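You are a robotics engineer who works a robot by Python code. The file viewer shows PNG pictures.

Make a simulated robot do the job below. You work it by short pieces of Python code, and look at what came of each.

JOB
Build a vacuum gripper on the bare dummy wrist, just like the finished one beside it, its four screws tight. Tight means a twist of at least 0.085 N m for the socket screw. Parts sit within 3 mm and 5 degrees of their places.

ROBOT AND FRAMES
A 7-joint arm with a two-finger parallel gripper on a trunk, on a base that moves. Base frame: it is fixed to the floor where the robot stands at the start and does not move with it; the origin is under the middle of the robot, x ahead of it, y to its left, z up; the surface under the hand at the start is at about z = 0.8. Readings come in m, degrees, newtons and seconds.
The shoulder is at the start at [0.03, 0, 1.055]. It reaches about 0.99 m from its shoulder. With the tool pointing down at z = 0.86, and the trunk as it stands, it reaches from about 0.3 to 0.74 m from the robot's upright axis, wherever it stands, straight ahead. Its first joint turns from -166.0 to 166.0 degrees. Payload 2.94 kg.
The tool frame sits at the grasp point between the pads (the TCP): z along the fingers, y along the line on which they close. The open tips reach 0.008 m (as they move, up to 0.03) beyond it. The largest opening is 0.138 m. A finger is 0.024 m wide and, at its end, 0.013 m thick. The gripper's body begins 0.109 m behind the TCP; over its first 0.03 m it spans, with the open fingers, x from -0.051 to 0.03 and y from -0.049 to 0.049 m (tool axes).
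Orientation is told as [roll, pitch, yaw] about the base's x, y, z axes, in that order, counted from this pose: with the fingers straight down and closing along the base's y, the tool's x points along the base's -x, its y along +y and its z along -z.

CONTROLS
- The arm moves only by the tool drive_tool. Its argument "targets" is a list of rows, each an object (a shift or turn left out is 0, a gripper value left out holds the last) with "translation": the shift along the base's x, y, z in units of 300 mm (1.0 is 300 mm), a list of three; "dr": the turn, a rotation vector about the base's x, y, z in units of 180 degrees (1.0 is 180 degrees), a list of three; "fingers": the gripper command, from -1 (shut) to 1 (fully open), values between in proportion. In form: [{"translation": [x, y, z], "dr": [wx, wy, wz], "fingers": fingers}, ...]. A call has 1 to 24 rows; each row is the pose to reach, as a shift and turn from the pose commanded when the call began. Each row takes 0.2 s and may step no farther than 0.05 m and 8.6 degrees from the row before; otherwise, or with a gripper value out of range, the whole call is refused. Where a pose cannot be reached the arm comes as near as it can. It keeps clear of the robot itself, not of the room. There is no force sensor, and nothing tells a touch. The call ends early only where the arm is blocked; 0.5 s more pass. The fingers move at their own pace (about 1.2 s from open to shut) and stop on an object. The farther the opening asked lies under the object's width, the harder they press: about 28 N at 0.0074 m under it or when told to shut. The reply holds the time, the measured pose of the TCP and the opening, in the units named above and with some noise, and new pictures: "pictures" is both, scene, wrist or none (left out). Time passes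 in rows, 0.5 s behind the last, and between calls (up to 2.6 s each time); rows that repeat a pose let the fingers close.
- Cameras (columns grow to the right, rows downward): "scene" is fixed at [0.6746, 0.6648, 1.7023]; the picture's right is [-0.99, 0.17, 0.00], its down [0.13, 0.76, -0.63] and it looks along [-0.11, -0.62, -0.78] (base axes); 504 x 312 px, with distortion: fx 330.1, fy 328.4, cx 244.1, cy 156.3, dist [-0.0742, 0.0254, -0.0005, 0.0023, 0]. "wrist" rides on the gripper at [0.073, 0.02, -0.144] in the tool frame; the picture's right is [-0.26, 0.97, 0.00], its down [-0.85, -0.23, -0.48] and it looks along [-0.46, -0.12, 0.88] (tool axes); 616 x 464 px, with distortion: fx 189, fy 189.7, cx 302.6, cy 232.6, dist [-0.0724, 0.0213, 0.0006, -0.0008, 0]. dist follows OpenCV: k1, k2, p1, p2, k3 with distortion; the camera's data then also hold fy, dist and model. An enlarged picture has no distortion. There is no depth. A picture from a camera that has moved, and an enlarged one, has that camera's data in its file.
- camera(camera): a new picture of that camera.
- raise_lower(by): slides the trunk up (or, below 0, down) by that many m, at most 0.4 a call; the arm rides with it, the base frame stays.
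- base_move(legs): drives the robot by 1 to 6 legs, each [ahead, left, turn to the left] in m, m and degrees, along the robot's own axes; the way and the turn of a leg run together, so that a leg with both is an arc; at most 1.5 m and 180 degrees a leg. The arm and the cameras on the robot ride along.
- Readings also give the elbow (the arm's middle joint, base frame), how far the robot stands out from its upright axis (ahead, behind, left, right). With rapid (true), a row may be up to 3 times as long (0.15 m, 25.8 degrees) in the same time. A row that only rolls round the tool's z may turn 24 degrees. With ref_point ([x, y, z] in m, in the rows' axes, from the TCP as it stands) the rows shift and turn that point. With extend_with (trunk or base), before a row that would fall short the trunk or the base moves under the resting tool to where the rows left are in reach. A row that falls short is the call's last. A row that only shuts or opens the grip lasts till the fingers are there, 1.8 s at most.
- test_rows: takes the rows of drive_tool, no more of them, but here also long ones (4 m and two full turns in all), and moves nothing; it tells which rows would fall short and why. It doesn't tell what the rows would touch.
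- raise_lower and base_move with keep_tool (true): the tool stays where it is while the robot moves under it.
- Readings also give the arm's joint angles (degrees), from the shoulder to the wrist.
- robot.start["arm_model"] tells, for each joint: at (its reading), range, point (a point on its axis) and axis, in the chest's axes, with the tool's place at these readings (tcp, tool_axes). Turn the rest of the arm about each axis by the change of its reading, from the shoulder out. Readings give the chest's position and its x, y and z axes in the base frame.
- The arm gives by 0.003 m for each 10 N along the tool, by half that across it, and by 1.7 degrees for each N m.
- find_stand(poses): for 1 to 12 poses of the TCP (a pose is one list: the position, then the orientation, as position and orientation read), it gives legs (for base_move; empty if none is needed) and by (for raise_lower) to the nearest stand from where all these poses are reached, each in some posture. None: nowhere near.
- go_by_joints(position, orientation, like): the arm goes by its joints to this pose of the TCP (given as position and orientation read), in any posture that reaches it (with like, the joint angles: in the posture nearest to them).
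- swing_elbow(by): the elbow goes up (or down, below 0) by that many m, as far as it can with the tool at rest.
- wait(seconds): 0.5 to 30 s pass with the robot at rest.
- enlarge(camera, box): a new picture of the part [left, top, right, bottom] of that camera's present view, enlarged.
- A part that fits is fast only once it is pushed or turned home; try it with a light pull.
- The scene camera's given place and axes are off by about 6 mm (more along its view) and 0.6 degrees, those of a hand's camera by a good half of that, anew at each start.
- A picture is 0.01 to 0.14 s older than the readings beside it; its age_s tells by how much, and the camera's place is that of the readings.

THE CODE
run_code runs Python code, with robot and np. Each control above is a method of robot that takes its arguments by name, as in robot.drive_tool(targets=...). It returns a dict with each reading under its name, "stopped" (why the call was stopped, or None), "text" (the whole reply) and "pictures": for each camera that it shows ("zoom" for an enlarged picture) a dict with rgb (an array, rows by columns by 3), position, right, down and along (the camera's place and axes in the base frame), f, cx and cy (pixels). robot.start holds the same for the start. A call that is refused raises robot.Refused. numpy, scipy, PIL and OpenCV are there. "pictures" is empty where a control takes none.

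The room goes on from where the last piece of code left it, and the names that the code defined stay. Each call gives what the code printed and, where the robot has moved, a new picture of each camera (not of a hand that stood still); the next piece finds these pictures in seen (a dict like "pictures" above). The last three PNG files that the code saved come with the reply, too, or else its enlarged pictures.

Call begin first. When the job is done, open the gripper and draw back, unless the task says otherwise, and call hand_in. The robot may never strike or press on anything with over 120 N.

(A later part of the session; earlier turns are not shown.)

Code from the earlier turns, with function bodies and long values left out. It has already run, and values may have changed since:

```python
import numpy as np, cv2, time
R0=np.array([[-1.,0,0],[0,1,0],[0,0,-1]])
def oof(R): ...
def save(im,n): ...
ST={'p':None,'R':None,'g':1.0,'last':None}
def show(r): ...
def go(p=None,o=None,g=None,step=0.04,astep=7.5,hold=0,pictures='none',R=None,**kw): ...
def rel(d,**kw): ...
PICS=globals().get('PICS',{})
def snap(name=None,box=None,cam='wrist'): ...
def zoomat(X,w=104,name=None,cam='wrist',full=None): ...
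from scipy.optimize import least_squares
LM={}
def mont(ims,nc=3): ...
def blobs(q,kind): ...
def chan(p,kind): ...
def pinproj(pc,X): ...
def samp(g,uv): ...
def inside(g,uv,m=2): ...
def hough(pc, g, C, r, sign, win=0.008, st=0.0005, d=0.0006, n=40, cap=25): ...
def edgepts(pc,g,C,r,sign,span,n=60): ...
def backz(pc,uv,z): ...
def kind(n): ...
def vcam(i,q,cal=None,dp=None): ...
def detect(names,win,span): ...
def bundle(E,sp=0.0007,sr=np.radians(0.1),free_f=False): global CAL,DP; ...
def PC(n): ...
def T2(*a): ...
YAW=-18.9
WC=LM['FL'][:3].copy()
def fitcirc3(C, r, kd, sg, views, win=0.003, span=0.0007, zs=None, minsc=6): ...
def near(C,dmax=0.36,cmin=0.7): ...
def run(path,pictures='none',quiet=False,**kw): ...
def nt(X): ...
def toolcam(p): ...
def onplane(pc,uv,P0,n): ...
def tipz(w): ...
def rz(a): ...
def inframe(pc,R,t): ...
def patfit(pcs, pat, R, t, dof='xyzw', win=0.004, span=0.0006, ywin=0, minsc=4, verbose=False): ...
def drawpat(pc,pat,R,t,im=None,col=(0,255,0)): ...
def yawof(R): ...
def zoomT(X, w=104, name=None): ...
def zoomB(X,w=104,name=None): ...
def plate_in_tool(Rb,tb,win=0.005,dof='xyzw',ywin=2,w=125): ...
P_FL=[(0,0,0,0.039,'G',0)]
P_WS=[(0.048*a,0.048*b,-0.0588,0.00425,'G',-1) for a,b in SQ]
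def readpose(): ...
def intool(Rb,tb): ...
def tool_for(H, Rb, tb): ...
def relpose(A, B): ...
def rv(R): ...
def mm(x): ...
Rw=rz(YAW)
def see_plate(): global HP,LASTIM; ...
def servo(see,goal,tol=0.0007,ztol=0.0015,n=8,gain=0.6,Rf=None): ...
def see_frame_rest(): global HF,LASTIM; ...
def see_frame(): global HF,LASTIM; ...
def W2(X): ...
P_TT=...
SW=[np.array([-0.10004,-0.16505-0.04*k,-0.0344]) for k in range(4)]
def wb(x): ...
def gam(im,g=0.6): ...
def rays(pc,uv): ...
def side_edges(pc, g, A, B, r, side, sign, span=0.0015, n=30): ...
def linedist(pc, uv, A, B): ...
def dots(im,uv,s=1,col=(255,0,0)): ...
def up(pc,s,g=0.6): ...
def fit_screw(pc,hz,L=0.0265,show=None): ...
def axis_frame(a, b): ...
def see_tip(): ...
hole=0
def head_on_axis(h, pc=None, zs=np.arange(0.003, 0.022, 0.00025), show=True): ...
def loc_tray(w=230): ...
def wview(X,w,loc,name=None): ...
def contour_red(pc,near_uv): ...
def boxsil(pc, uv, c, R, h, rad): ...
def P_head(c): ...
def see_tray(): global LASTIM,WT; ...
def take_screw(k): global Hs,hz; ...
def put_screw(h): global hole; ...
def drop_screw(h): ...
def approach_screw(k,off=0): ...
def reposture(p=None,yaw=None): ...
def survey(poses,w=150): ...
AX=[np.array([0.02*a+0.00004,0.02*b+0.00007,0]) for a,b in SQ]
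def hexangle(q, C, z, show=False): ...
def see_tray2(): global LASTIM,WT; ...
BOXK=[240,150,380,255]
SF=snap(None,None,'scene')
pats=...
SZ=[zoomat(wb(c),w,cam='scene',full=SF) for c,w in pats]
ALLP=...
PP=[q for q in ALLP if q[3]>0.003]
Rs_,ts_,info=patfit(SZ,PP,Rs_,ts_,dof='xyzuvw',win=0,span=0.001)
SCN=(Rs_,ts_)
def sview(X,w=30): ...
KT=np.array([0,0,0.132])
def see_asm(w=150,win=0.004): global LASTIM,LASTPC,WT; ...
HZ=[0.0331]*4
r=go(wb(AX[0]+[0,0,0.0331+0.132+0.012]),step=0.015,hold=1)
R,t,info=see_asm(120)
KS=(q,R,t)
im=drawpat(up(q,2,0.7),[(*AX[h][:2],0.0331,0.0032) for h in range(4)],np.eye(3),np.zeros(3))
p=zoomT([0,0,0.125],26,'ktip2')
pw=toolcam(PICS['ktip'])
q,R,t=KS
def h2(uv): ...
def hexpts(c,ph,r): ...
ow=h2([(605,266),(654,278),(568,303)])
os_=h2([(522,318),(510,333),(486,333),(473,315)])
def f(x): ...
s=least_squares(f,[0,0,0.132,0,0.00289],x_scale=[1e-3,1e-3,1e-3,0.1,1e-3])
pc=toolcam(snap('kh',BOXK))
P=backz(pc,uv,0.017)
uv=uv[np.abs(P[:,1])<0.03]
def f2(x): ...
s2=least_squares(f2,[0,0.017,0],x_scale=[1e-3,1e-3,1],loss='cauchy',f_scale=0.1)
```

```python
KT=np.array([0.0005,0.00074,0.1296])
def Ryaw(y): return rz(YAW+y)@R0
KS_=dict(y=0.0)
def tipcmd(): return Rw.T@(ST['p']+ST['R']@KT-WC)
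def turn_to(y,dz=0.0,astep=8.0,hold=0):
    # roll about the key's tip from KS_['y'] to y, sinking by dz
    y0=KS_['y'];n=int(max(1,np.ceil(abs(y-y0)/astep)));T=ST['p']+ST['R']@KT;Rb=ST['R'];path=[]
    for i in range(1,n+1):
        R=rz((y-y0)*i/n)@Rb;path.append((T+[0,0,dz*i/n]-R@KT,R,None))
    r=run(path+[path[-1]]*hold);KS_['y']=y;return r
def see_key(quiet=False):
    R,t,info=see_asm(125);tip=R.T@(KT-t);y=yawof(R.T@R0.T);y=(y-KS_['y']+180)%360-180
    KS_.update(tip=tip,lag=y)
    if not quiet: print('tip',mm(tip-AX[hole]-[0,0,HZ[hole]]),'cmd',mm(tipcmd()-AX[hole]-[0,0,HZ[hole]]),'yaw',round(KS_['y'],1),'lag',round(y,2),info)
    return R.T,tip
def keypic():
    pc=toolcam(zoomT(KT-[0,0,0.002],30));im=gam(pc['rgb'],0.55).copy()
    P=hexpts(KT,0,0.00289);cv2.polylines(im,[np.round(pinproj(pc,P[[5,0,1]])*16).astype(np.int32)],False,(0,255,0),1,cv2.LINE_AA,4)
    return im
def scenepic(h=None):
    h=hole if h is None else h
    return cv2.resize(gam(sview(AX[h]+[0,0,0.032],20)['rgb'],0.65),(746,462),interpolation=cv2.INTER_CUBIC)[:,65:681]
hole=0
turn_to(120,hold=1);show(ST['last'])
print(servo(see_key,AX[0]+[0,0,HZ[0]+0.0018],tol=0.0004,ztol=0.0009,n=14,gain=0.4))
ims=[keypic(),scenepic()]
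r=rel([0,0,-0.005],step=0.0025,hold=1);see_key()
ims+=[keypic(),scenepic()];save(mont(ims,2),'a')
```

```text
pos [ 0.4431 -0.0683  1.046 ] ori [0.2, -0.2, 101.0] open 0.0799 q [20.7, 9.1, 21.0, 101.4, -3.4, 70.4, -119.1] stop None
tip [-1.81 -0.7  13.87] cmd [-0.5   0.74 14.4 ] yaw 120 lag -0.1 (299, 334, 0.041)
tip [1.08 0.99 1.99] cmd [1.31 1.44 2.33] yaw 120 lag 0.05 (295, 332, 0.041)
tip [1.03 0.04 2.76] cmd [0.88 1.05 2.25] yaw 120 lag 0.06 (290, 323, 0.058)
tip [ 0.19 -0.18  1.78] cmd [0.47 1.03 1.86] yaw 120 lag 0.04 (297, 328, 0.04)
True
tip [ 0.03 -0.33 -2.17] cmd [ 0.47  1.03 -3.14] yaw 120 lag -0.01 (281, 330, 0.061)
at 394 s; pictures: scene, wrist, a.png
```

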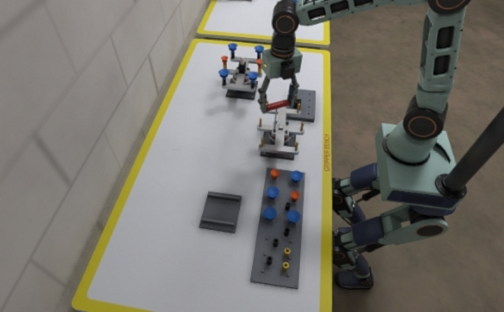

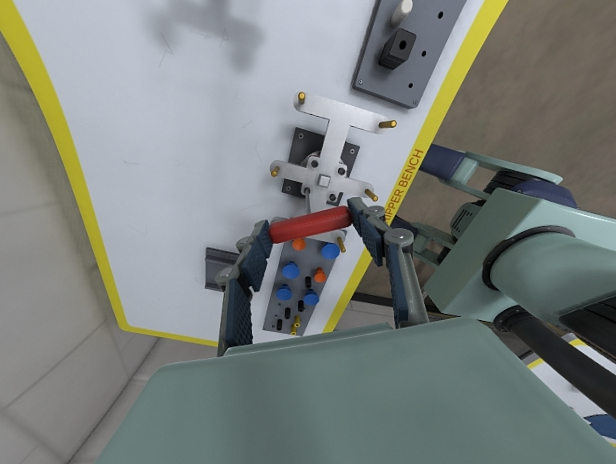

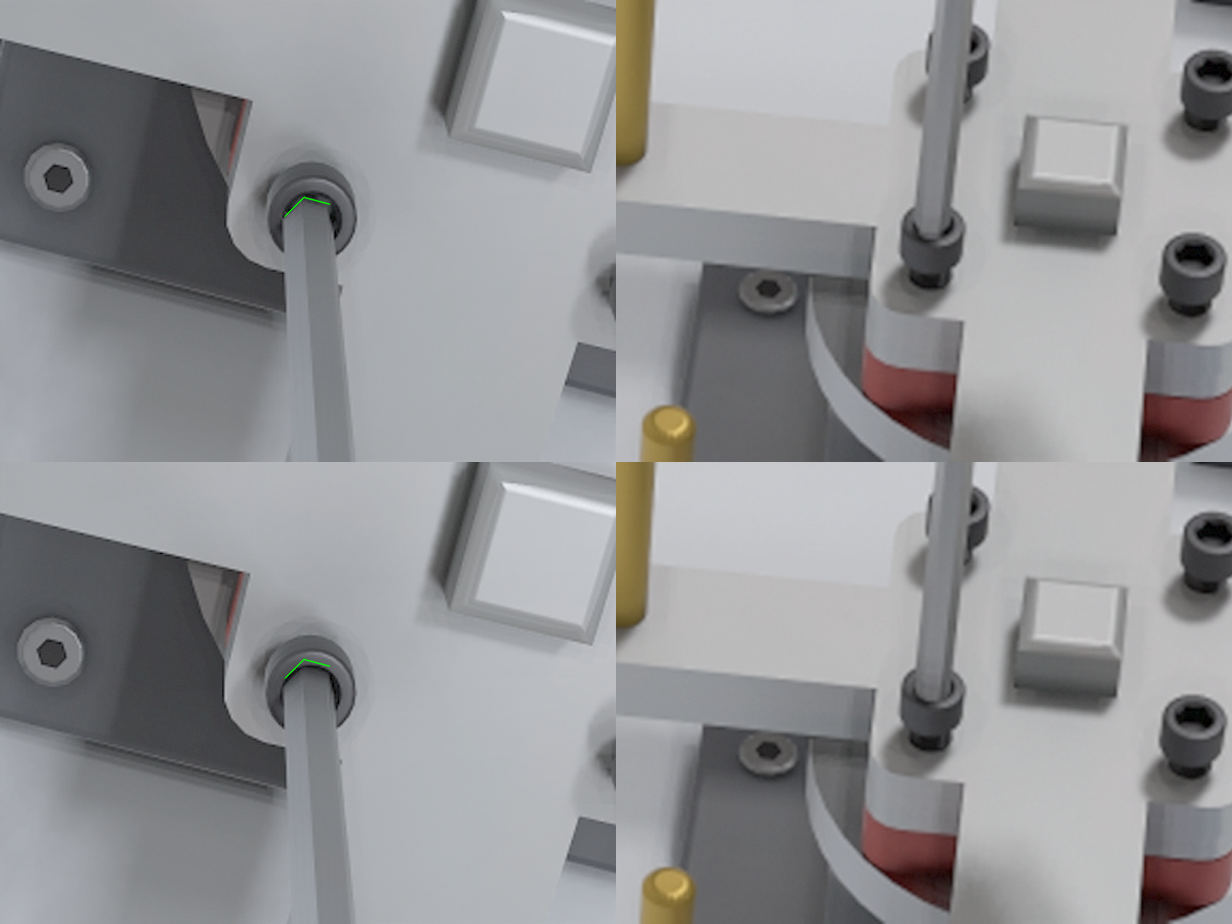

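```python
r=rel([0,0,-0.0018],hold=1);see_key()
ims=[keypic(),scenepic()]
turn_to(90,hold=1);see_key();ims+=[keypic(),scenepic()]
turn_to(60,hold=1);see_key();save(mont(ims,2),'a')
```

```text
tip [-0.02 -0.46 -2.15] cmd [ 0.47  1.03 -4.94] yaw 120 lag -0.02 (296, 323, 0.04)
tip [-0.16 -0.28 -2.34] cmd [ 0.47  1.03 -4.94] yaw 90 lag -0.03 (311, 341, 0.04)
tip [-0.29 -0.1  -2.42] cmd [ 0.47  1.03 -4.94] yaw 60 lag 0.06 (293, 333, 0.04)
at 397 s; pictures: scene, wrist, a.png
```

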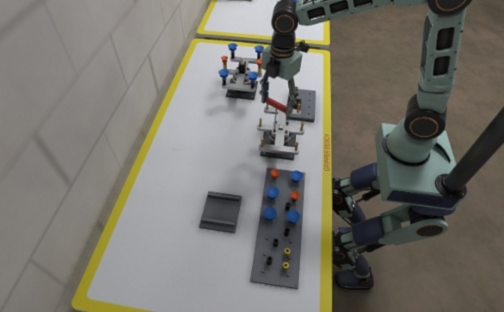

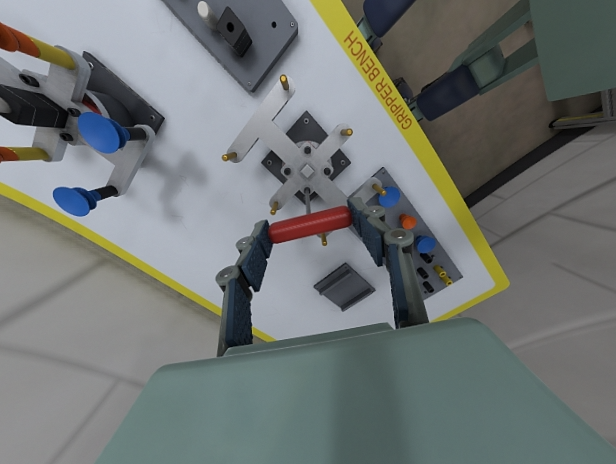

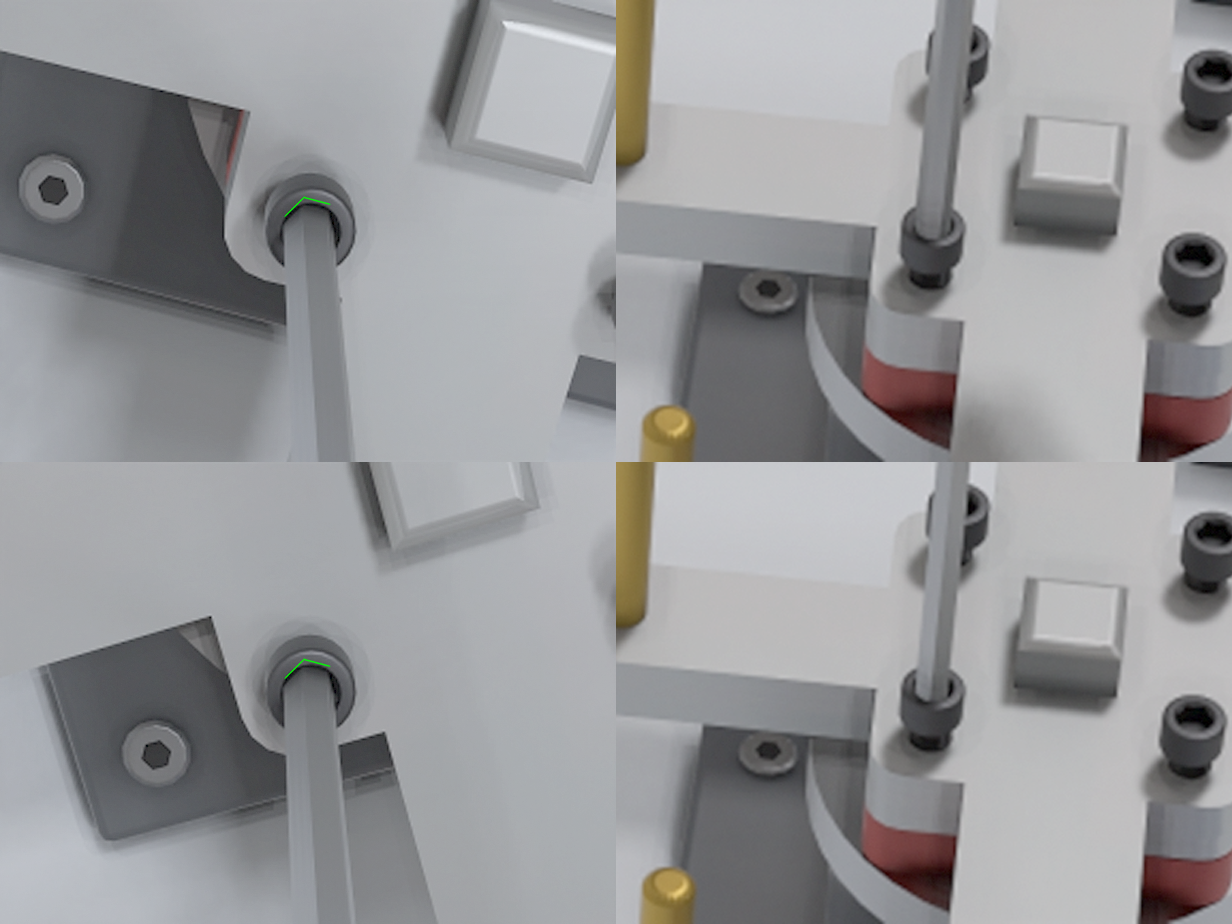

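```python
rel([0,0,0.0008])
for y in (0,-60,-120,-155):
    turn_to(y,dz=-0.00015,hold=1);see_key()
show(ST['last']);save(mont([keypic(),scenepic()],2),'a')
```

```text
tip [ 0.01  0.49 -2.8 ] cmd [ 0.47  1.03 -4.29] yaw 0 lag -0.26 (225, 318, 0.079)
tip [ 0.22  0.55 -2.51] cmd [ 0.47  1.03 -4.44] yaw -60 lag 0.17 (249, 281, 0.06)
tip [ 0.49 -0.04 -2.96] cmd [ 0.47  1.03 -4.59] yaw -120 lag -0.27 (191, 223, 0.061)
tip [ 0.39 -0.25 -2.96] cmd [ 0.47  1.03 -4.74] yaw -155 lag -0.21 (210, 231, 0.058)
pos [ 0.4444 -0.0664  1.0288] ori [0.2, 0.2, -174.2] open 0.0799 q [0.8, 9.0, -1.0, 103.7, 0.0, 67.1, 153.0] stop None
at 405 s; pictures: scene, wrist, a.png
```

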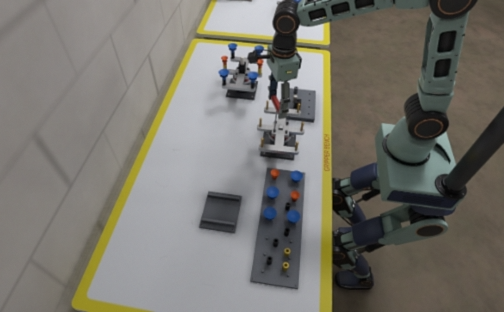

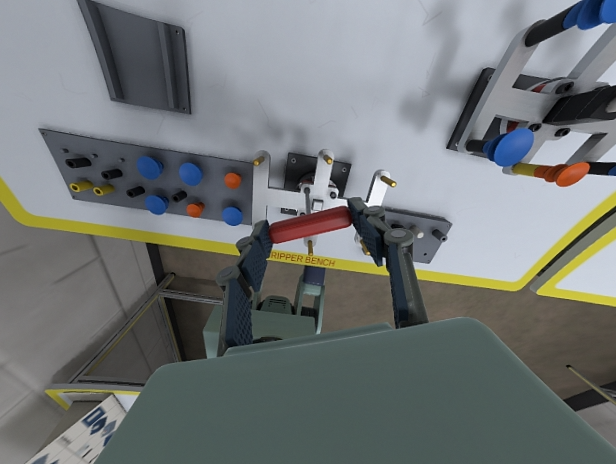

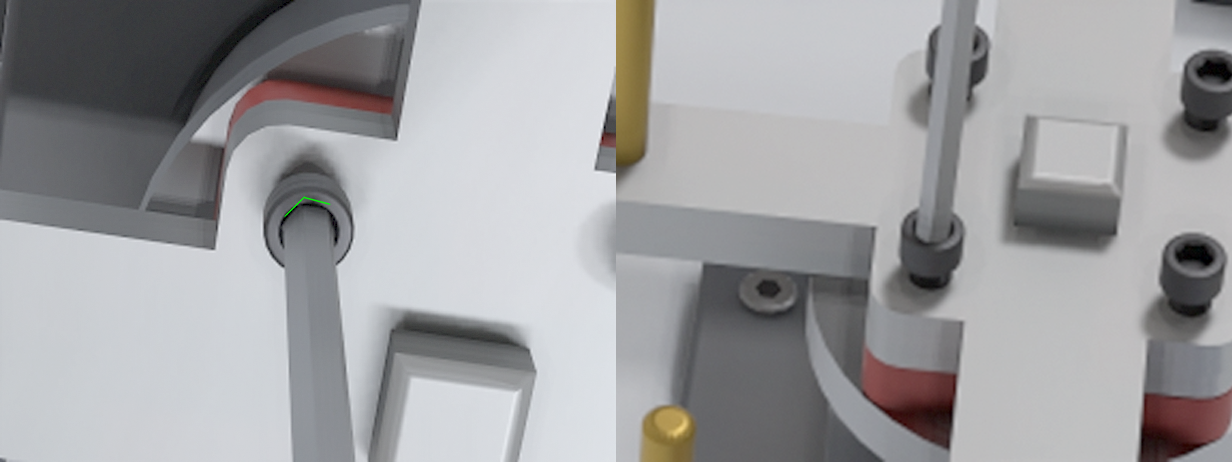

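```python
TURNED=[275-3.,0,0,0]
PH=[-155+3.,0,0,0]      # yaw of the key at which it matches each socket
ERR=[np.array([1.31,1.44,0.53])*1e-3,np.array([0.23,0.45,0.34])*1e-3,np.array([-0.15,1.01,-0.5])*1e-3,np.array([0.28,1.21,0.08])*1e-3]
DEPTH=0.00215
def set_tip(x,step=0.003,hold=1): return rel(Rw@(np.array(x)-tipcmd()),step=step,hold=hold)
def bias(): return np.mean(ERR[-8:],0)
def hz_now(h): return 0.0331-TURNED[h]/360*0.001
def lift_key(h,up_=0.004):
    turn_to(KS_['y']+2.5)
    set_tip(AX[h]+bias()+[0,0,hz_now(h)+up_])
def enter(h,ystart=None,verbose=False):
    global hole
    hole=h;HZ[h]=max(hz_now(h),0.028)
    y=PH[h]+60*np.floor((150-PH[h])/60) if ystart is None else ystart
    turn_to(y);top=AX[h]+[0,0,HZ[h]]
    for attempt in range(4):
        set_tip(top+bias()+[0,0,0.0025])
        for i in range(8):
            _,tip=see_key(not verbose);ERR.append(tipcmd()-tip);e=top+[0,0,0.0025]-tip
            if np.hypot(e[0],e[1])<0.0006: break
            set_tip(0.5*(top+bias()+[0,0,0.0025])+0.5*(tipcmd()+0.7*e))
        rel([0,0,top[2]+bias()[2]-DEPTH-0.0013-tipcmd()[2]],step=0.0025,hold=1)
        _,tip=see_key(not verbose);d=tip-top
        print(' enter',h,'yaw',round(y,1),'tries',i+1,'tip',mm(d))
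        if d[2]<-0.0013 and np.hypot(d[0],d[1])<0.0012:
            set_tip(top+bias()+[0,0,-DEPTH-0.0013],hold=0);PH[h]=y;return True
        set_tip(top+bias()+[0,0,0.004])
    raise RuntimeError('key did not enter')
def drive(h,deg,astep=8.0,quiet=False):
    y=KS_['y']-deg;turn_to(y,dz=-deg/360*0.001,astep=astep,hold=1)
    new=y+3.0
    if new<PH[h]: TURNED[h]+=PH[h]-new;PH[h]=new
    HZ[h]=max(hz_now(h),0.028);see_key(quiet)
t0=time.time()
for s_ in range(2):
    lift_key(0);enter(0,verbose=(s_==0));drive(0,KS_['y']+155);print('turned',TURNED,time.time()-t0)
save(mont([keypic(),scenepic()],2),'a');show(ST['last'])
```

```text
tip [ 0.5  -0.17  2.69] cmd [0.42 1.03 2.61] yaw 148.0 lag -0.04 (277, 301, 0.042)
tip [ 0.15 -0.52 -2.04] cmd [ 0.42  1.03 -3.38] yaw 148.0 lag -0.09 (230, 291, 0.081)
 enter 0 yaw 148.0 tries 1 tip [ 0.15 -0.52 -2.04]
tip [ 0.38 -0.4  -2.15] cmd [ 0.32  1.06 -3.38] yaw -155.0 lag -0.23 (204, 232, 0.079)
turned [np.float64(572.0), 0, 0, 0] 31.186315536499023
 enter 0 yaw 148.0 tries 4 tip [-0.14 -0.4  -2.34]
tip [ 0.31 -0.32 -2.19] cmd [ 0.01  0.68 -3.28] yaw -155.0 lag -0.16 (214, 242, 0.058)
turned [np.float64(872.0), 0, 0, 0] 70.64539122581482
pos [ 0.4437 -0.067   1.0277] ori [0.3, 0.1, -174.3] open 0.0799 q [-4.7, 9.1, -7.1, 103.8, 1.0, 66.9, 152.2] stop None
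at 447 s; pictures: scene, wrist, a.png
```

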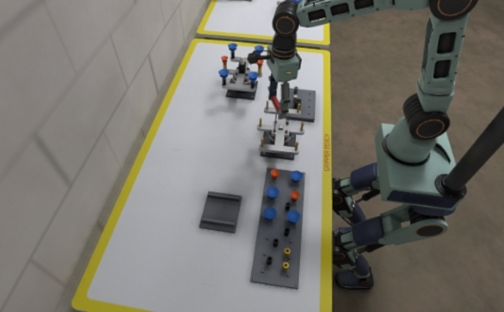

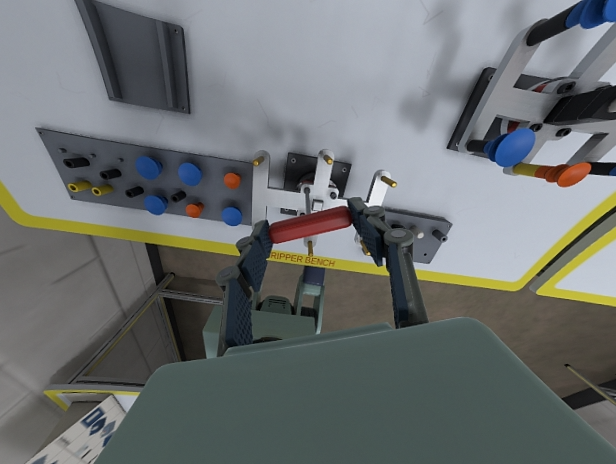

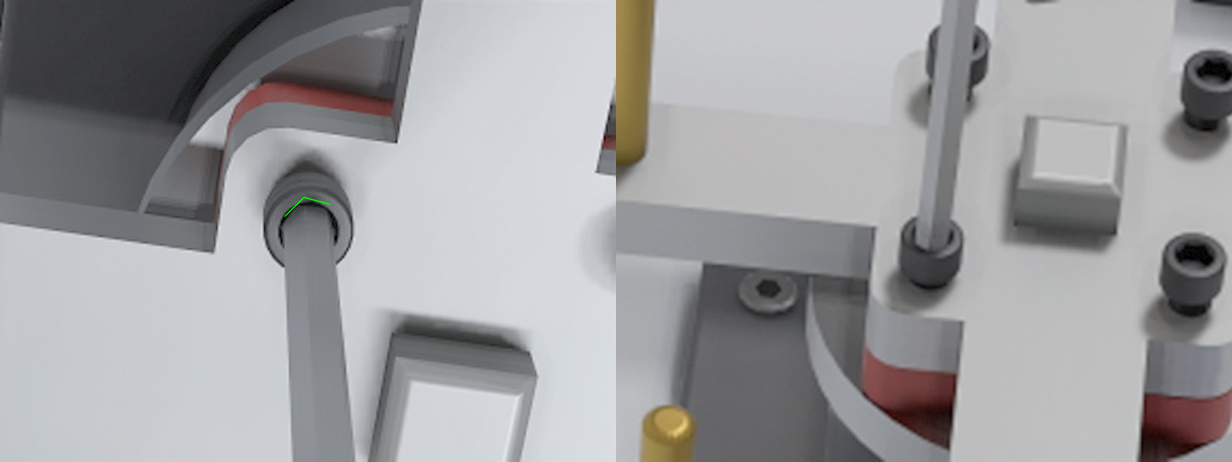

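```python
def rundown(h,total=1470):
    while TURNED[h]<total-20:
        enter(h);drive(h,min(KS_['y']+155,total-TURNED[h]+3));print('turned',np.round(TURNED),ST['last']['joint angles'])
        e=KS_['tip']-AX[h]-[0,0,HZ[h]-DEPTH]
        if abs(e[2])>0.0008 or KS_['lag']>0.6: raise RuntimeError('check')
        lift_key(h)
def goto_screw(h):
    global hole
    T=tipcmd();set_tip([T[0],T[1],0.046],step=0.006,hold=0);set_tip(AX[h]+bias()*[1,1,0]+[0,0,0.046],step=0.012,hold=0);hole=h
t0=time.time()
lift_key(0);rundown(0);a=scenepic(0)
goto_screw(2);rundown(2);print(time.time()-t0)
save(mont([a,scenepic(2),keypic()],3),'a')
```

```text
enter 0 yaw 148.0 tries 2 tip [ 0.06 -0.38 -1.87]
tip [ 0.29 -0.46 -2.29] cmd [-0.05  0.44 -3.27] yaw -155.0 lag -0.12 (201, 225, 0.078)
turned [1172.    0.    0.    0.] [-4.3, 9.0, -6.8, 104.2, 1.0, 66.6, 151.9]
 enter 0 yaw 148.0 tries 5 tip [-0.06 -0.37 -2.19]
tip [ 0.27 -0.18 -1.91] cmd [ 0.34  0.11 -2.84] yaw -153.0 lag -0.2 (187, 225, 0.074)
turned [1470.    0.    0.    0.] [-4.8, 9.2, -7.5, 104.1, 1.4, 66.6, 149.7]
 enter 2 yaw 120.0 tries 3 tip [-0.13 -0.35 -2.1 ]
tip [ 0.2  -0.46 -2.36] cmd [ 0.55 -0.2  -2.77] yaw -155.0 lag -0.05 (298, 346, 0.062)
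turned [1470.    0.  272.    0.] [-3.0, 3.8, -11.5, 110.0, 0.8, 66.3, 146.0]
 enter 2 yaw 148.0 tries 3 tip [-0.17 -0.37 -2.23]
tip [ 0.16 -0.42 -2.29] cmd [ 0.56 -0.34 -3.28] yaw -155.0 lag -0.17 (333, 364, 0.04)
turned [1470.    0.  572.    0.] [-3.3, 3.9, -11.8, 110.1, 0.8, 66.2, 146.2]
 enter 2 yaw 148.0 tries 6 tip [-0.25 -0.3  -2.26]
tip [ 0.15 -0.43 -2.26] cmd [ 0.91 -0.5  -3.21] yaw -155.0 lag -0.17 (327, 370, 0.041)
turned [1470.    0.  872.    0.] [-3.6, 3.8, -12.0, 110.3, 0.7, 66.0, 146.2]
 enter 2 yaw 148.0 tries 5 tip [-0.25 -0.23 -2.16]
tip [ 0.2  -0.38 -2.22] cmd [ 0.07 -0.8  -2.99] yaw -155.0 lag 0.04 (296, 365, 0.061)
turned [1470.    0. 1172.    0.] [-3.1, 3.6, -11.6, 110.7, 0.7, 65.6, 145.9]
 enter 2 yaw 148.0 tries 4 tip [-0.3  -0.3  -2.23]
tip [ 0.15 -0.49 -2.43] cmd [-0.04 -0.46 -2.96] yaw -153.0 lag 0.05 (272, 341, 0.08)
turned [1470.    0. 1470.    0.] [-3.1, 3.8, -11.6, 110.6, 0.8, 65.6, 143.8]
282.24581813812256
at 601 s; pictures: scene, wrist, a.png
```

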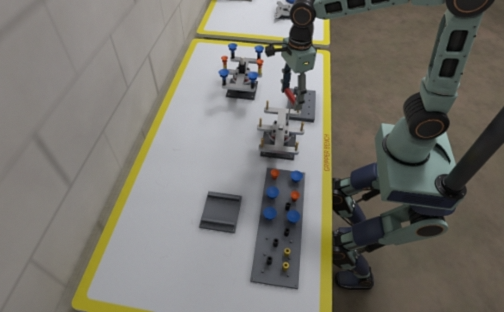

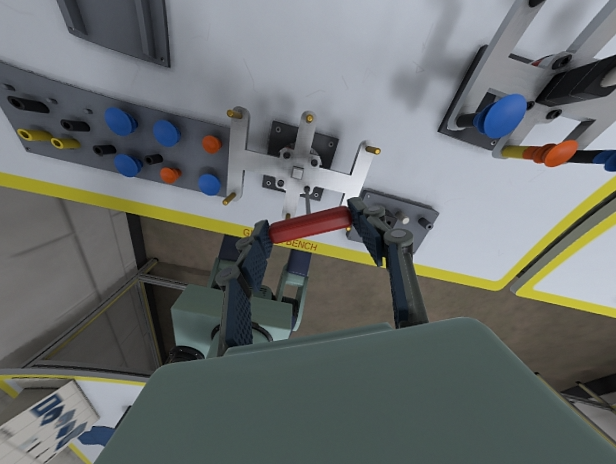

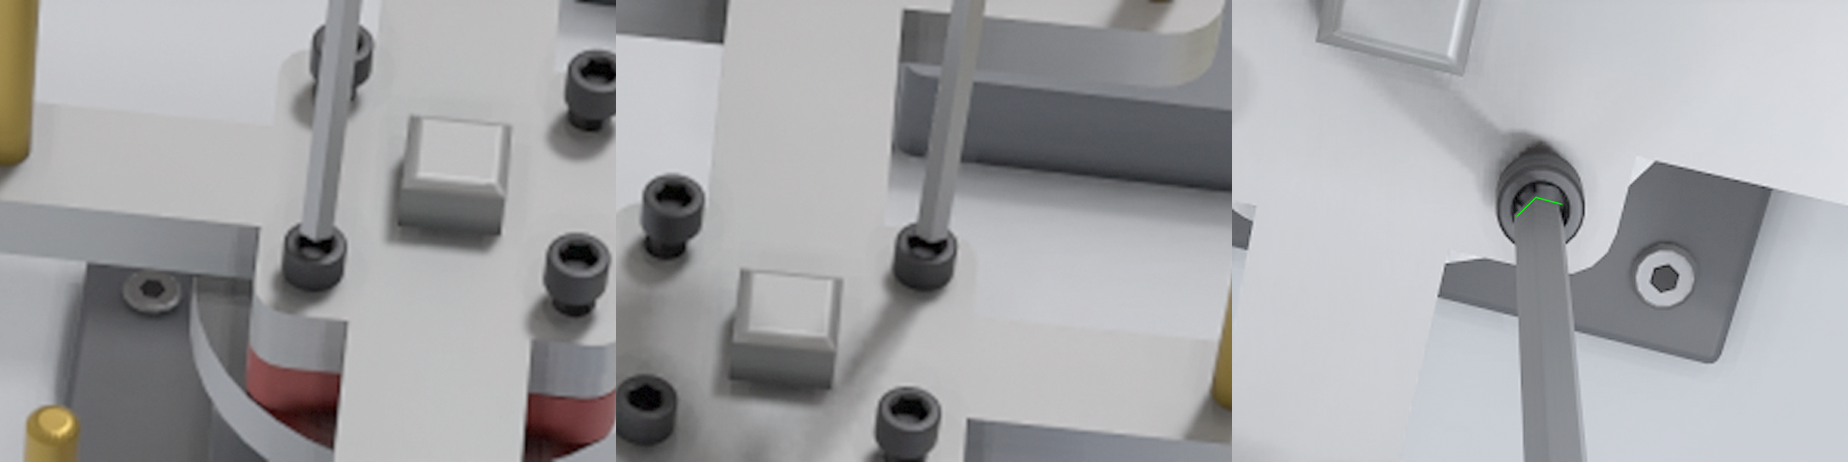

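```python
t0=time.time()
goto_screw(1);rundown(1);a=scenepic(1);print(time.time()-t0)
save(mont([a,keypic()],2),'a')
```

```text
enter 1 yaw 120.0 tries 3 tip [-0.1  -0.01 -2.42]
tip [ 0.1  -0.47 -2.25] cmd [ 0.32 -0.23 -2.76] yaw -155.0 lag -0.21 (296, 323, 0.059)
turned [1470.  272. 1470.    0.] [-7.0, 2.8, -9.2, 111.2, 0.2, 65.8, 152.5]
 enter 1 yaw 148.0 tries 4 tip [-0.31 -0.25 -2.27]
tip [ 0.16 -0.46 -2.18] cmd [ 0.86 -0.51 -3.05] yaw -155.0 lag -0.03 (234, 271, 0.059)
turned [1470.  572. 1470.    0.] [-6.6, 3.2, -8.9, 110.8, 0.3, 66.1, 152.3]
 enter 1 yaw 148.0 tries 8 tip [-0.42 -0.18 -2.24]
tip [-0.03 -0.51 -2.19] cmd [-0.25 -0.4  -2.06] yaw -155.0 lag 0.05 (283, 324, 0.076)
turned [1470.  872. 1470.    0.] [-6.1, 2.8, -8.3, 111.4, 0.2, 65.5, 152.3]
 enter 1 yaw 148.0 tries 6 tip [-0.42 -0.21 -2.11]
tip [-0.03 -0.52 -2.21] cmd [ 0.6  -0.92 -3.18] yaw -155.0 lag -0.17 (252, 283, 0.058)
turned [1470. 1172. 1470.    0.] [-6.0, 3.0, -8.3, 111.4, 0.3, 65.4, 152.3]
 enter 1 yaw 148.0 tries 3 tip [-0.37 -0.3  -2.35]
tip [ 0.42 -0.37 -2.17] cmd [ 1.17 -1.04 -3.33] yaw -153.0 lag -0.16 (277, 320, 0.061)
turned [1470. 1470. 1470.    0.] [-6.2, 3.6, -8.8, 110.8, 0.7, 65.9, 149.9]
204.6170299053192
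at 713 s; pictures: scene, wrist, a.png
```

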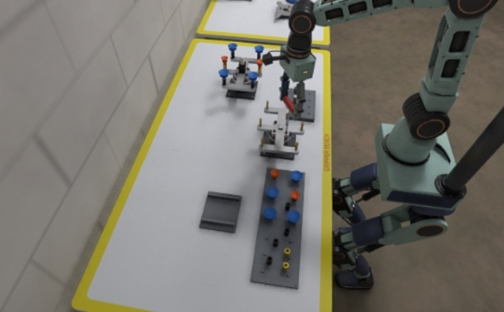

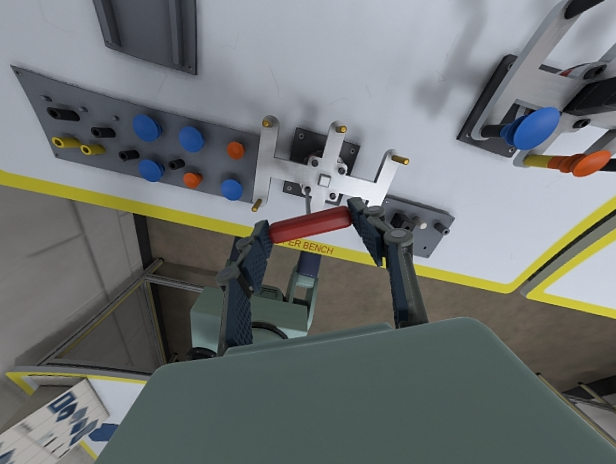

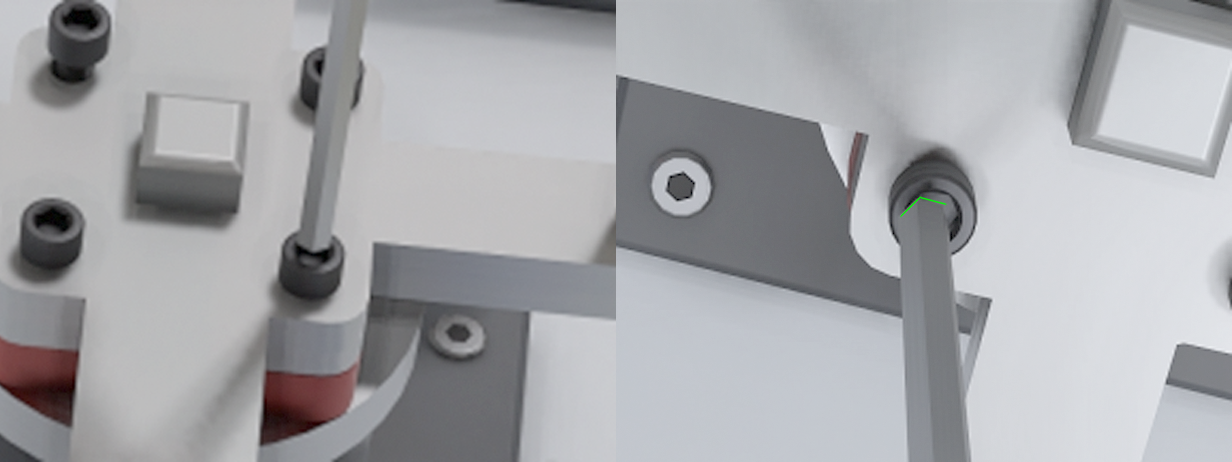

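```python
t0=time.time()
assert TURNED[1]>1450
goto_screw(3);rundown(3);a=scenepic(3);print(time.time()-t0)
save(mont([a,keypic()],2),'a')
```

```text
enter 3 yaw 120.0 tries 4 tip [-0.17 -0.25 -2.14]
tip [ 0.3  -0.45 -2.15] cmd [ 0.73 -0.9  -2.53] yaw -155.0 lag -0.05 (208, 275, 0.093)
turned [1470. 1470. 1470.  272.] [-6.2, 9.8, -14.8, 103.0, 2.4, 67.4, 145.4]
 enter 3 yaw 148.0 tries 3 tip [-0.11 -0.33 -2.37]
tip [ 0.24 -0.38 -2.24] cmd [ 1.19 -1.13 -2.47] yaw -155.0 lag 0.09 (238, 277, 0.041)
turned [1470. 1470. 1470.  572.] [-7.7, 9.9, -16.7, 103.1, 2.9, 67.3, 144.7]
 enter 3 yaw 148.0 tries 8 tip [-0.23 -0.42 -2.26]
tip [ 0.36 -0.35 -2.06] cmd [ 1.51 -1.01 -3.87] yaw -155.0 lag -0.23 (219, 264, 0.062)
turned [1470. 1470. 1470.  872.] [-9.0, 10.6, -18.5, 102.5, 3.7, 67.8, 144.2]
 enter 3 yaw 148.0 tries 1 tip [-0.11 -0.42 -2.3 ]
tip [-0.43 -0.73 -2.37] cmd [ 1.43 -1.04 -3.7 ] yaw -155.0 lag -0.17 (228, 263, 0.059)
turned [1470. 1470. 1470. 1172.] [-9.4, 10.7, -18.7, 102.5, 3.4, 67.7, 144.5]
 enter 3 yaw 148.0 tries 2 tip [-0.7  -0.03 -2.35]
tip [-0.29 -0.68 -2.27] cmd [ 1.01 -1.13 -3.47] yaw -153.0 lag -0.01 (223, 259, 0.042)
turned [1470. 1470. 1470. 1470.] [-9.2, 10.6, -18.7, 102.8, 3.7, 67.5, 142.1]
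227.5833923816681
at 823 s; pictures: scene, wrist, a.png
```

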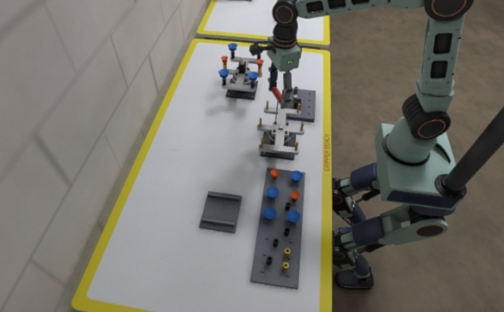

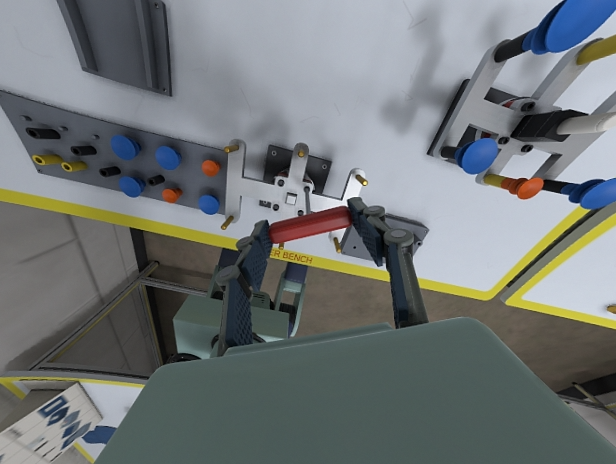

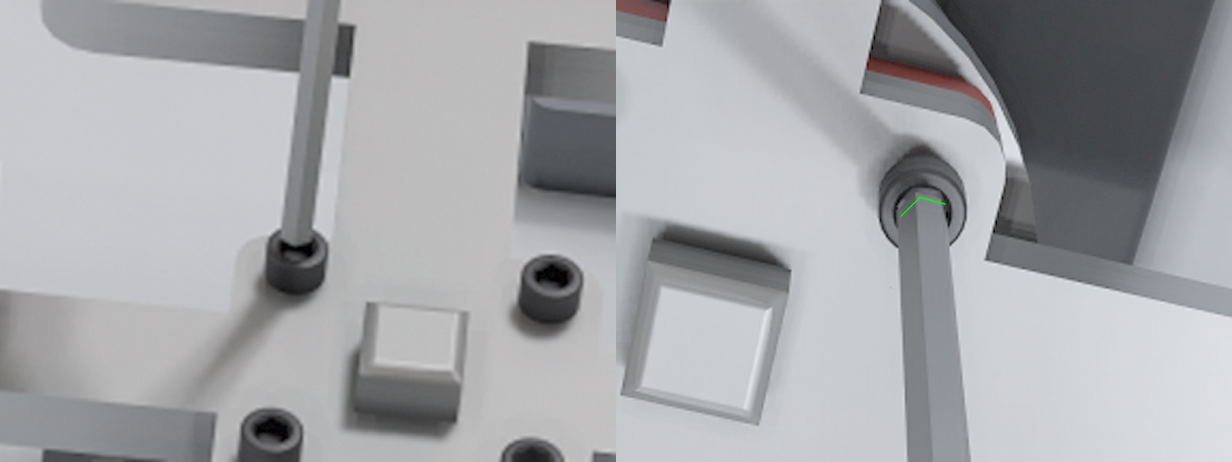

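```python
def refit_tip(win=0.0012):
    global KT
    pc=toolcam(zoomT(KT-[0,0,0.01],30));g=chan(pc,'G');best=None
    A=np.arange(-win,win+1e-9,0.00005);s=np.linspace(0.15,0.85,8)[:,None]
    for dx in A:
        for dy in A:
            c=KT+[dx,dy,0];P=hexpts(c,0,0.00280);sc=0
            for a,b in ((5,0),(0,1)):
                L=P[a]+(P[b]-P[a])*s;n=(P[a]+P[b])/2-c;n/=np.linalg.norm(n)
                sc+=abs(np.mean(samp(g,pinproj(pc,L-n*0.0002))-samp(g,pinproj(pc,L+n*0.0002))))
            if best is None or sc>best[0]: best=(sc,c)
    print('tip in hand',mm(KT),'->',mm(best[1]),best[0]);KT=best[1]
T=tipcmd();set_tip([T[0],T[1],0.046],step=0.006,hold=0);set_tip([0.035,0.0,0.046],step=0.012)
refit_tip();save(keypic(),'a')
def handle_yaw():
    pc=toolcam(snap(None,[255,195,365,278]));g=chan(pc,'R');out=[]
    for side,x0 in ((1,0.009),(-1,-0.009)):
        ys=np.linspace(-0.028,0.028,40);xs=x0+side*0.001+np.linspace(-0.007,0.007,141)
        P=np.stack([*np.meshgrid(xs,ys),np.full((40,141),0.0172)],-1);v=samp(g,pinproj(pc,P));dv=-side*np.gradient(v,axis=1);k=dv.argmax(1).clip(3,137)
        w=np.array([dv[i,k[i]-3:k[i]+4].clip(0) for i in range(40)]);xe=np.array([(xs[k[i]-3:k[i]+4]*w[i]).sum()/w[i].sum() for i in range(40)])
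        a,b=np.polyfit(ys,xe,1);out.append((np.degrees(a),b*1000))
    return np.round(np.mean(out,0),3)
print(handle_yaw(),handle_yaw())
ERR[:]=[np.array([0.0005,0,0])]*3
goto_screw(0);enter(0);drive(0,1650-TURNED[0]+3);print(handle_yaw());lift_key(0);enter(0);print(TURNED,handle_yaw())
```

```text
tip in hand [  0.5    0.74 129.6 ] -> [  1.25   0.39 129.6 ] 82.08147
[-0.03  -0.854] [-0.033 -0.853]
 enter 0 yaw 150.0 tries 4 tip [ 0.08 -0.15 -2.41]
tip [-0.01  0.14 -2.35] cmd [ 0.89 -0.48 -3.34] yaw -33.0 lag -0.35 (273, 309, 0.059)
[-0.026 -0.832]
 enter 0 yaw 150.0 tries 3 tip [ 0.04 -0.12 -2.37]
[np.float64(1650.0), np.float64(1470.0), np.float64(1470.0), np.float64(1470.0)] [-0.006 -0.841]
at 854 s; pictures: scene, wrist, a.png
```

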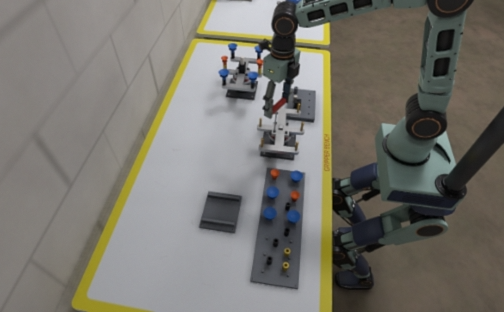

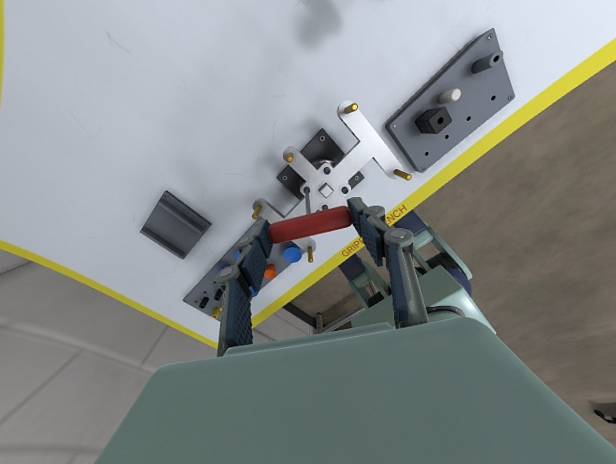

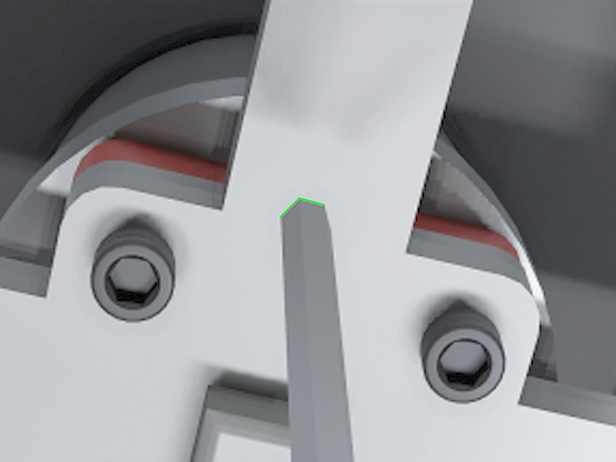

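```python
LOG=[[] for _ in range(4)]
def rlag():
    y=ST['last']['orientation'][2]-oof(ST['R'])[2];return (y+180)%360-180
def creep(h,step=1.0,maxdeg=280,lim=0.45,every=5,hlim=0.25):
    h0=handle_yaw()[0];n=0;line=[]
    while n*step<maxdeg and KS_['y']>-160:
        y=KS_['y']-step;turn_to(y,dz=-step/360*0.001,hold=0);n+=1
        if y+3<PH[h]: TURNED[h]+=PH[h]-(y+3);PH[h]=y+3
        HZ[h]=max(hz_now(h),0.028);lg=rlag();hy=None
        if n%every==0 or lg>0.25: hy=handle_yaw()[0]
        LOG[h].append((TURNED[h],lg,hy));line.append('%.1f'%lg)
        if hy is not None: print(round(TURNED[h],1),' '.join(line),'handle',hy);line=[]
        if lg>lim or (hy is not None and abs(hy-h0)>hlim): return True
    return False
t0=time.time();print(creep(0),time.time()-t0);see_key();save(mont([keypic(),scenepic()],2),'a')
```

```text
1650.0 0.3 handle -0.016
1652.0 0.1 0.1 0.2 0.1 handle -0.013
1657.0 0.1 -0.1 -0.1 0.0 -0.1 handle -0.036
1662.0 0.2 0.2 0.2 0.1 0.1 handle 0.448
True 23.30895709991455
tip [ 0.03 -0.12 -2.32] cmd [ 1.01 -0.84 -3.39] yaw 135.0 lag 0.1 (291, 322, 0.041)
at 861 s; pictures: scene, wrist, a.png
```

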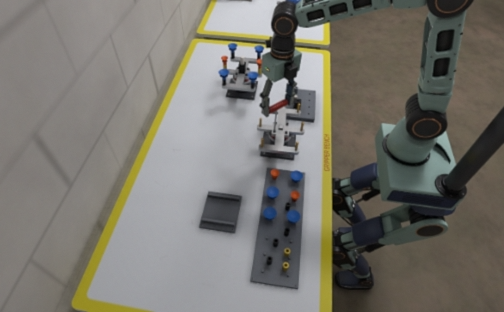

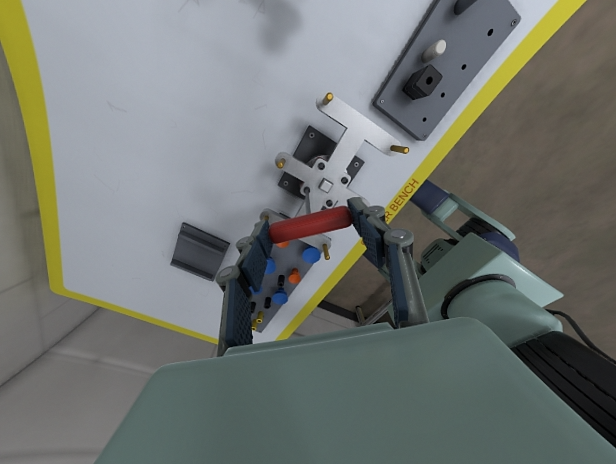

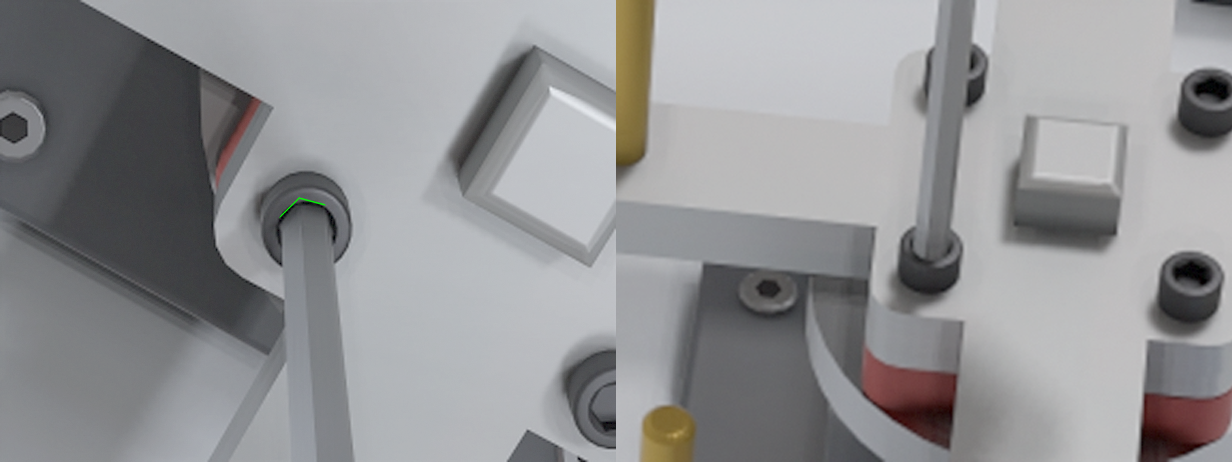

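```python
def handle_yaw(full=False):
    pc=toolcam(snap(None,[255,195,365,278]));g=chan(pc,'R');out=[]
    for side,x0 in ((1,0.009),(-1,-0.009)):
        ys=np.linspace(-0.03,0.03,60);xs=x0+side*0.001+np.linspace(-0.007,0.007,141)
        P=np.stack([*np.meshgrid(xs,ys),np.full((60,141),0.0172)],-1);v=samp(g,pinproj(pc,P));dv=-side*np.gradient(v,axis=1);k=dv.argmax(1).clip(3,137)
        w=np.array([dv[i,k[i]-3:k[i]+4].clip(1e-6) for i in range(60)]);xe=np.array([(xs[k[i]-3:k[i]+4]*w[i]).sum()/w[i].sum() for i in range(60)])
        s=least_squares(lambda x:(x[0]*ys+x[1]*1e-3-xe)*1e3,[0,np.median(xe)*1e3],loss='cauchy',f_scale=0.03)
        out.append((np.degrees(s.x[0]),s.x[1],(np.abs(s.fun)<0.06).mean()))
    out=np.array(out)
    if full: print(out)
    w=out[:,2]**6;return np.round([(out[:,0]*w).sum()/w.sum(),out[:,1].mean()],3)
print(handle_yaw(True))
```

```text
[[  0.012   10.6939   0.9   ]
 [ -0.0304 -12.3863   0.6333]]
[ 0.007 -0.846]
at 861 s; pictures: 1472_zoom.png
```

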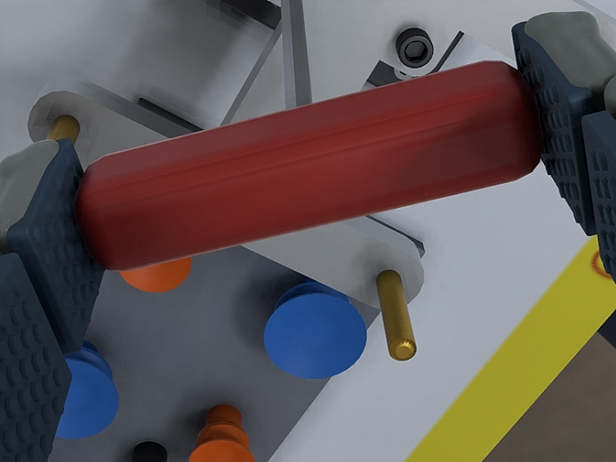

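```python
t0=time.time();print(creep(0,every=8),time.time()-t0);see_key();save(mont([keypic(),scenepic()],2),'a')
```

```text
1670.0 0.1 0.2 -0.1 -0.1 0.2 0.1 0.0 0.1 handle -0.014
1678.0 0.1 0.0 0.2 0.1 0.0 -0.1 0.0 0.0 handle -0.012
1686.0 0.1 0.0 0.2 0.0 -0.1 0.2 0.0 0.0 handle -0.043
1688.0 0.1 0.4 handle 0.004
1692.0 0.2 0.1 0.2 0.3 handle 0.0
1693.0 0.3 handle -0.0
1694.0 -0.1 handle -0.035
1702.0 0.2 0.2 0.1 -0.0 -0.1 -0.1 0.1 -0.0 handle -0.001
1710.0 -0.1 -0.2 -0.0 -0.0 -0.1 -0.1 0.1 0.2 handle -0.0
1718.0 0.1 0.2 0.2 -0.0 0.1 -0.1 -0.0 -0.1 handle 0.002
1726.0 0.1 -0.1 0.1 -0.0 -0.0 -0.0 0.2 -0.1 handle 0.0
1734.0 0.1 -0.0 -0.1 -0.0 -0.0 0.1 0.1 0.2 handle -0.007
1742.0 -0.0 -0.0 0.2 -0.0 -0.0 -0.0 0.1 -0.1 handle -0.008
1750.0 0.1 -0.1 -0.1 -0.0 -0.0 -0.0 -0.1 -0.0 handle -0.001
1754.0 -0.0 0.1 -0.0 0.3 handle 0.0
1757.0 0.2 0.2 0.4 handle 0.002
1758.0 -0.1 handle 0.017
1766.0 0.0 0.1 0.1 0.2 0.2 0.1 0.1 0.1 handle 0.029
1774.0 0.1 0.2 0.0 0.0 0.0 0.0 -0.1 0.0 handle 0.044
1782.0 0.0 0.0 0.1 0.1 0.1 0.1 0.1 0.1 handle 0.044
1790.0 0.1 -0.1 0.1 0.1 0.1 0.0 0.2 0.0 handle 0.052
1793.0 0.1 0.1 0.5 handle 0.015
True 200.4487190246582
tip [-0.55  0.1  -2.37] cmd [ 1.01 -0.84 -3.39] yaw 4.0 lag 0.53 (287, 334, 0.04)
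at 920 s; pictures: scene, wrist, a.png
```

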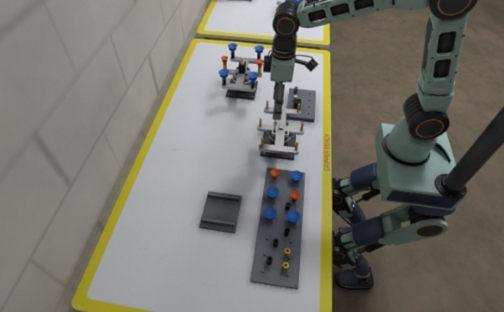

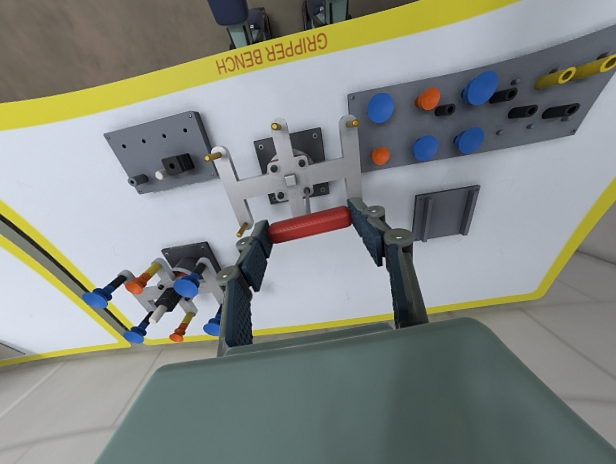

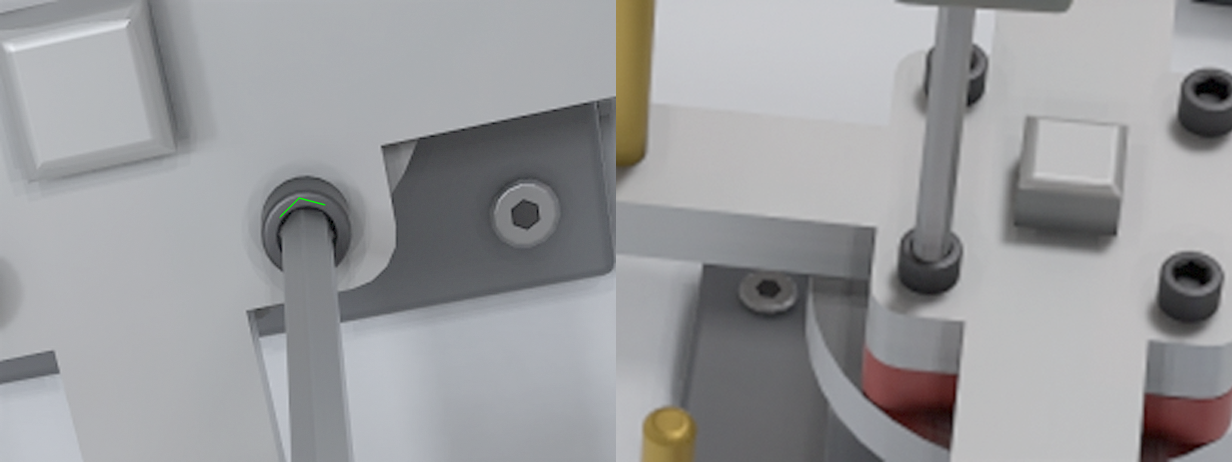

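```python
def step1(h,step):
    y=KS_['y']-step;turn_to(y,dz=-step/360*0.001,hold=1)
    if y+3<PH[h]: TURNED[h]+=PH[h]-(y+3);PH[h]=y+3
    HZ[h]=max(hz_now(h),0.028);lg=rlag();hy=handle_yaw();see_key(True)
    print(round(TURNED[h],1),'lag read %.2f seen %.2f'%(lg,KS_['lag']),'handle',hy,'tip',mm(KS_['tip']-AX[h]-[0,0,0.028]),ST['last']['opening']);LOG[h].append((TURNED[h],lg,hy[0]));return 0.5*(lg+KS_['lag'])
for i in range(6):
    if step1(0,0.5)>0.85: break
```

```text
1793.5 lag read 0.20 seen 0.35 handle [ 0.012 -0.802] tip [-0.55  0.11 -2.32] 0.0799
1794.0 lag read 0.10 seen 0.08 handle [ 0.011 -0.801] tip [-0.57  0.14 -2.29] 0.0799
1794.5 lag read 0.00 seen 0.10 handle [ 0.008 -0.802] tip [-0.7   0.22 -2.06] 0.0799
1795.0 lag read 0.00 seen 0.13 handle [ 0.017 -0.802] tip [-0.65  0.18 -2.18] 0.0799
1795.5 lag read 0.10 seen 0.14 handle [ 0.011 -0.802] tip [-0.78  0.24 -1.82] 0.0799
1796.0 lag read 0.20 seen 0.13 handle [ 0.018 -0.802] tip [-0.64  0.23 -2.09] 0.0799
at 924 s; pictures: scene, wrist, 1645_zoom.png, 1647_zoom.png, 1648_zoom.png
```

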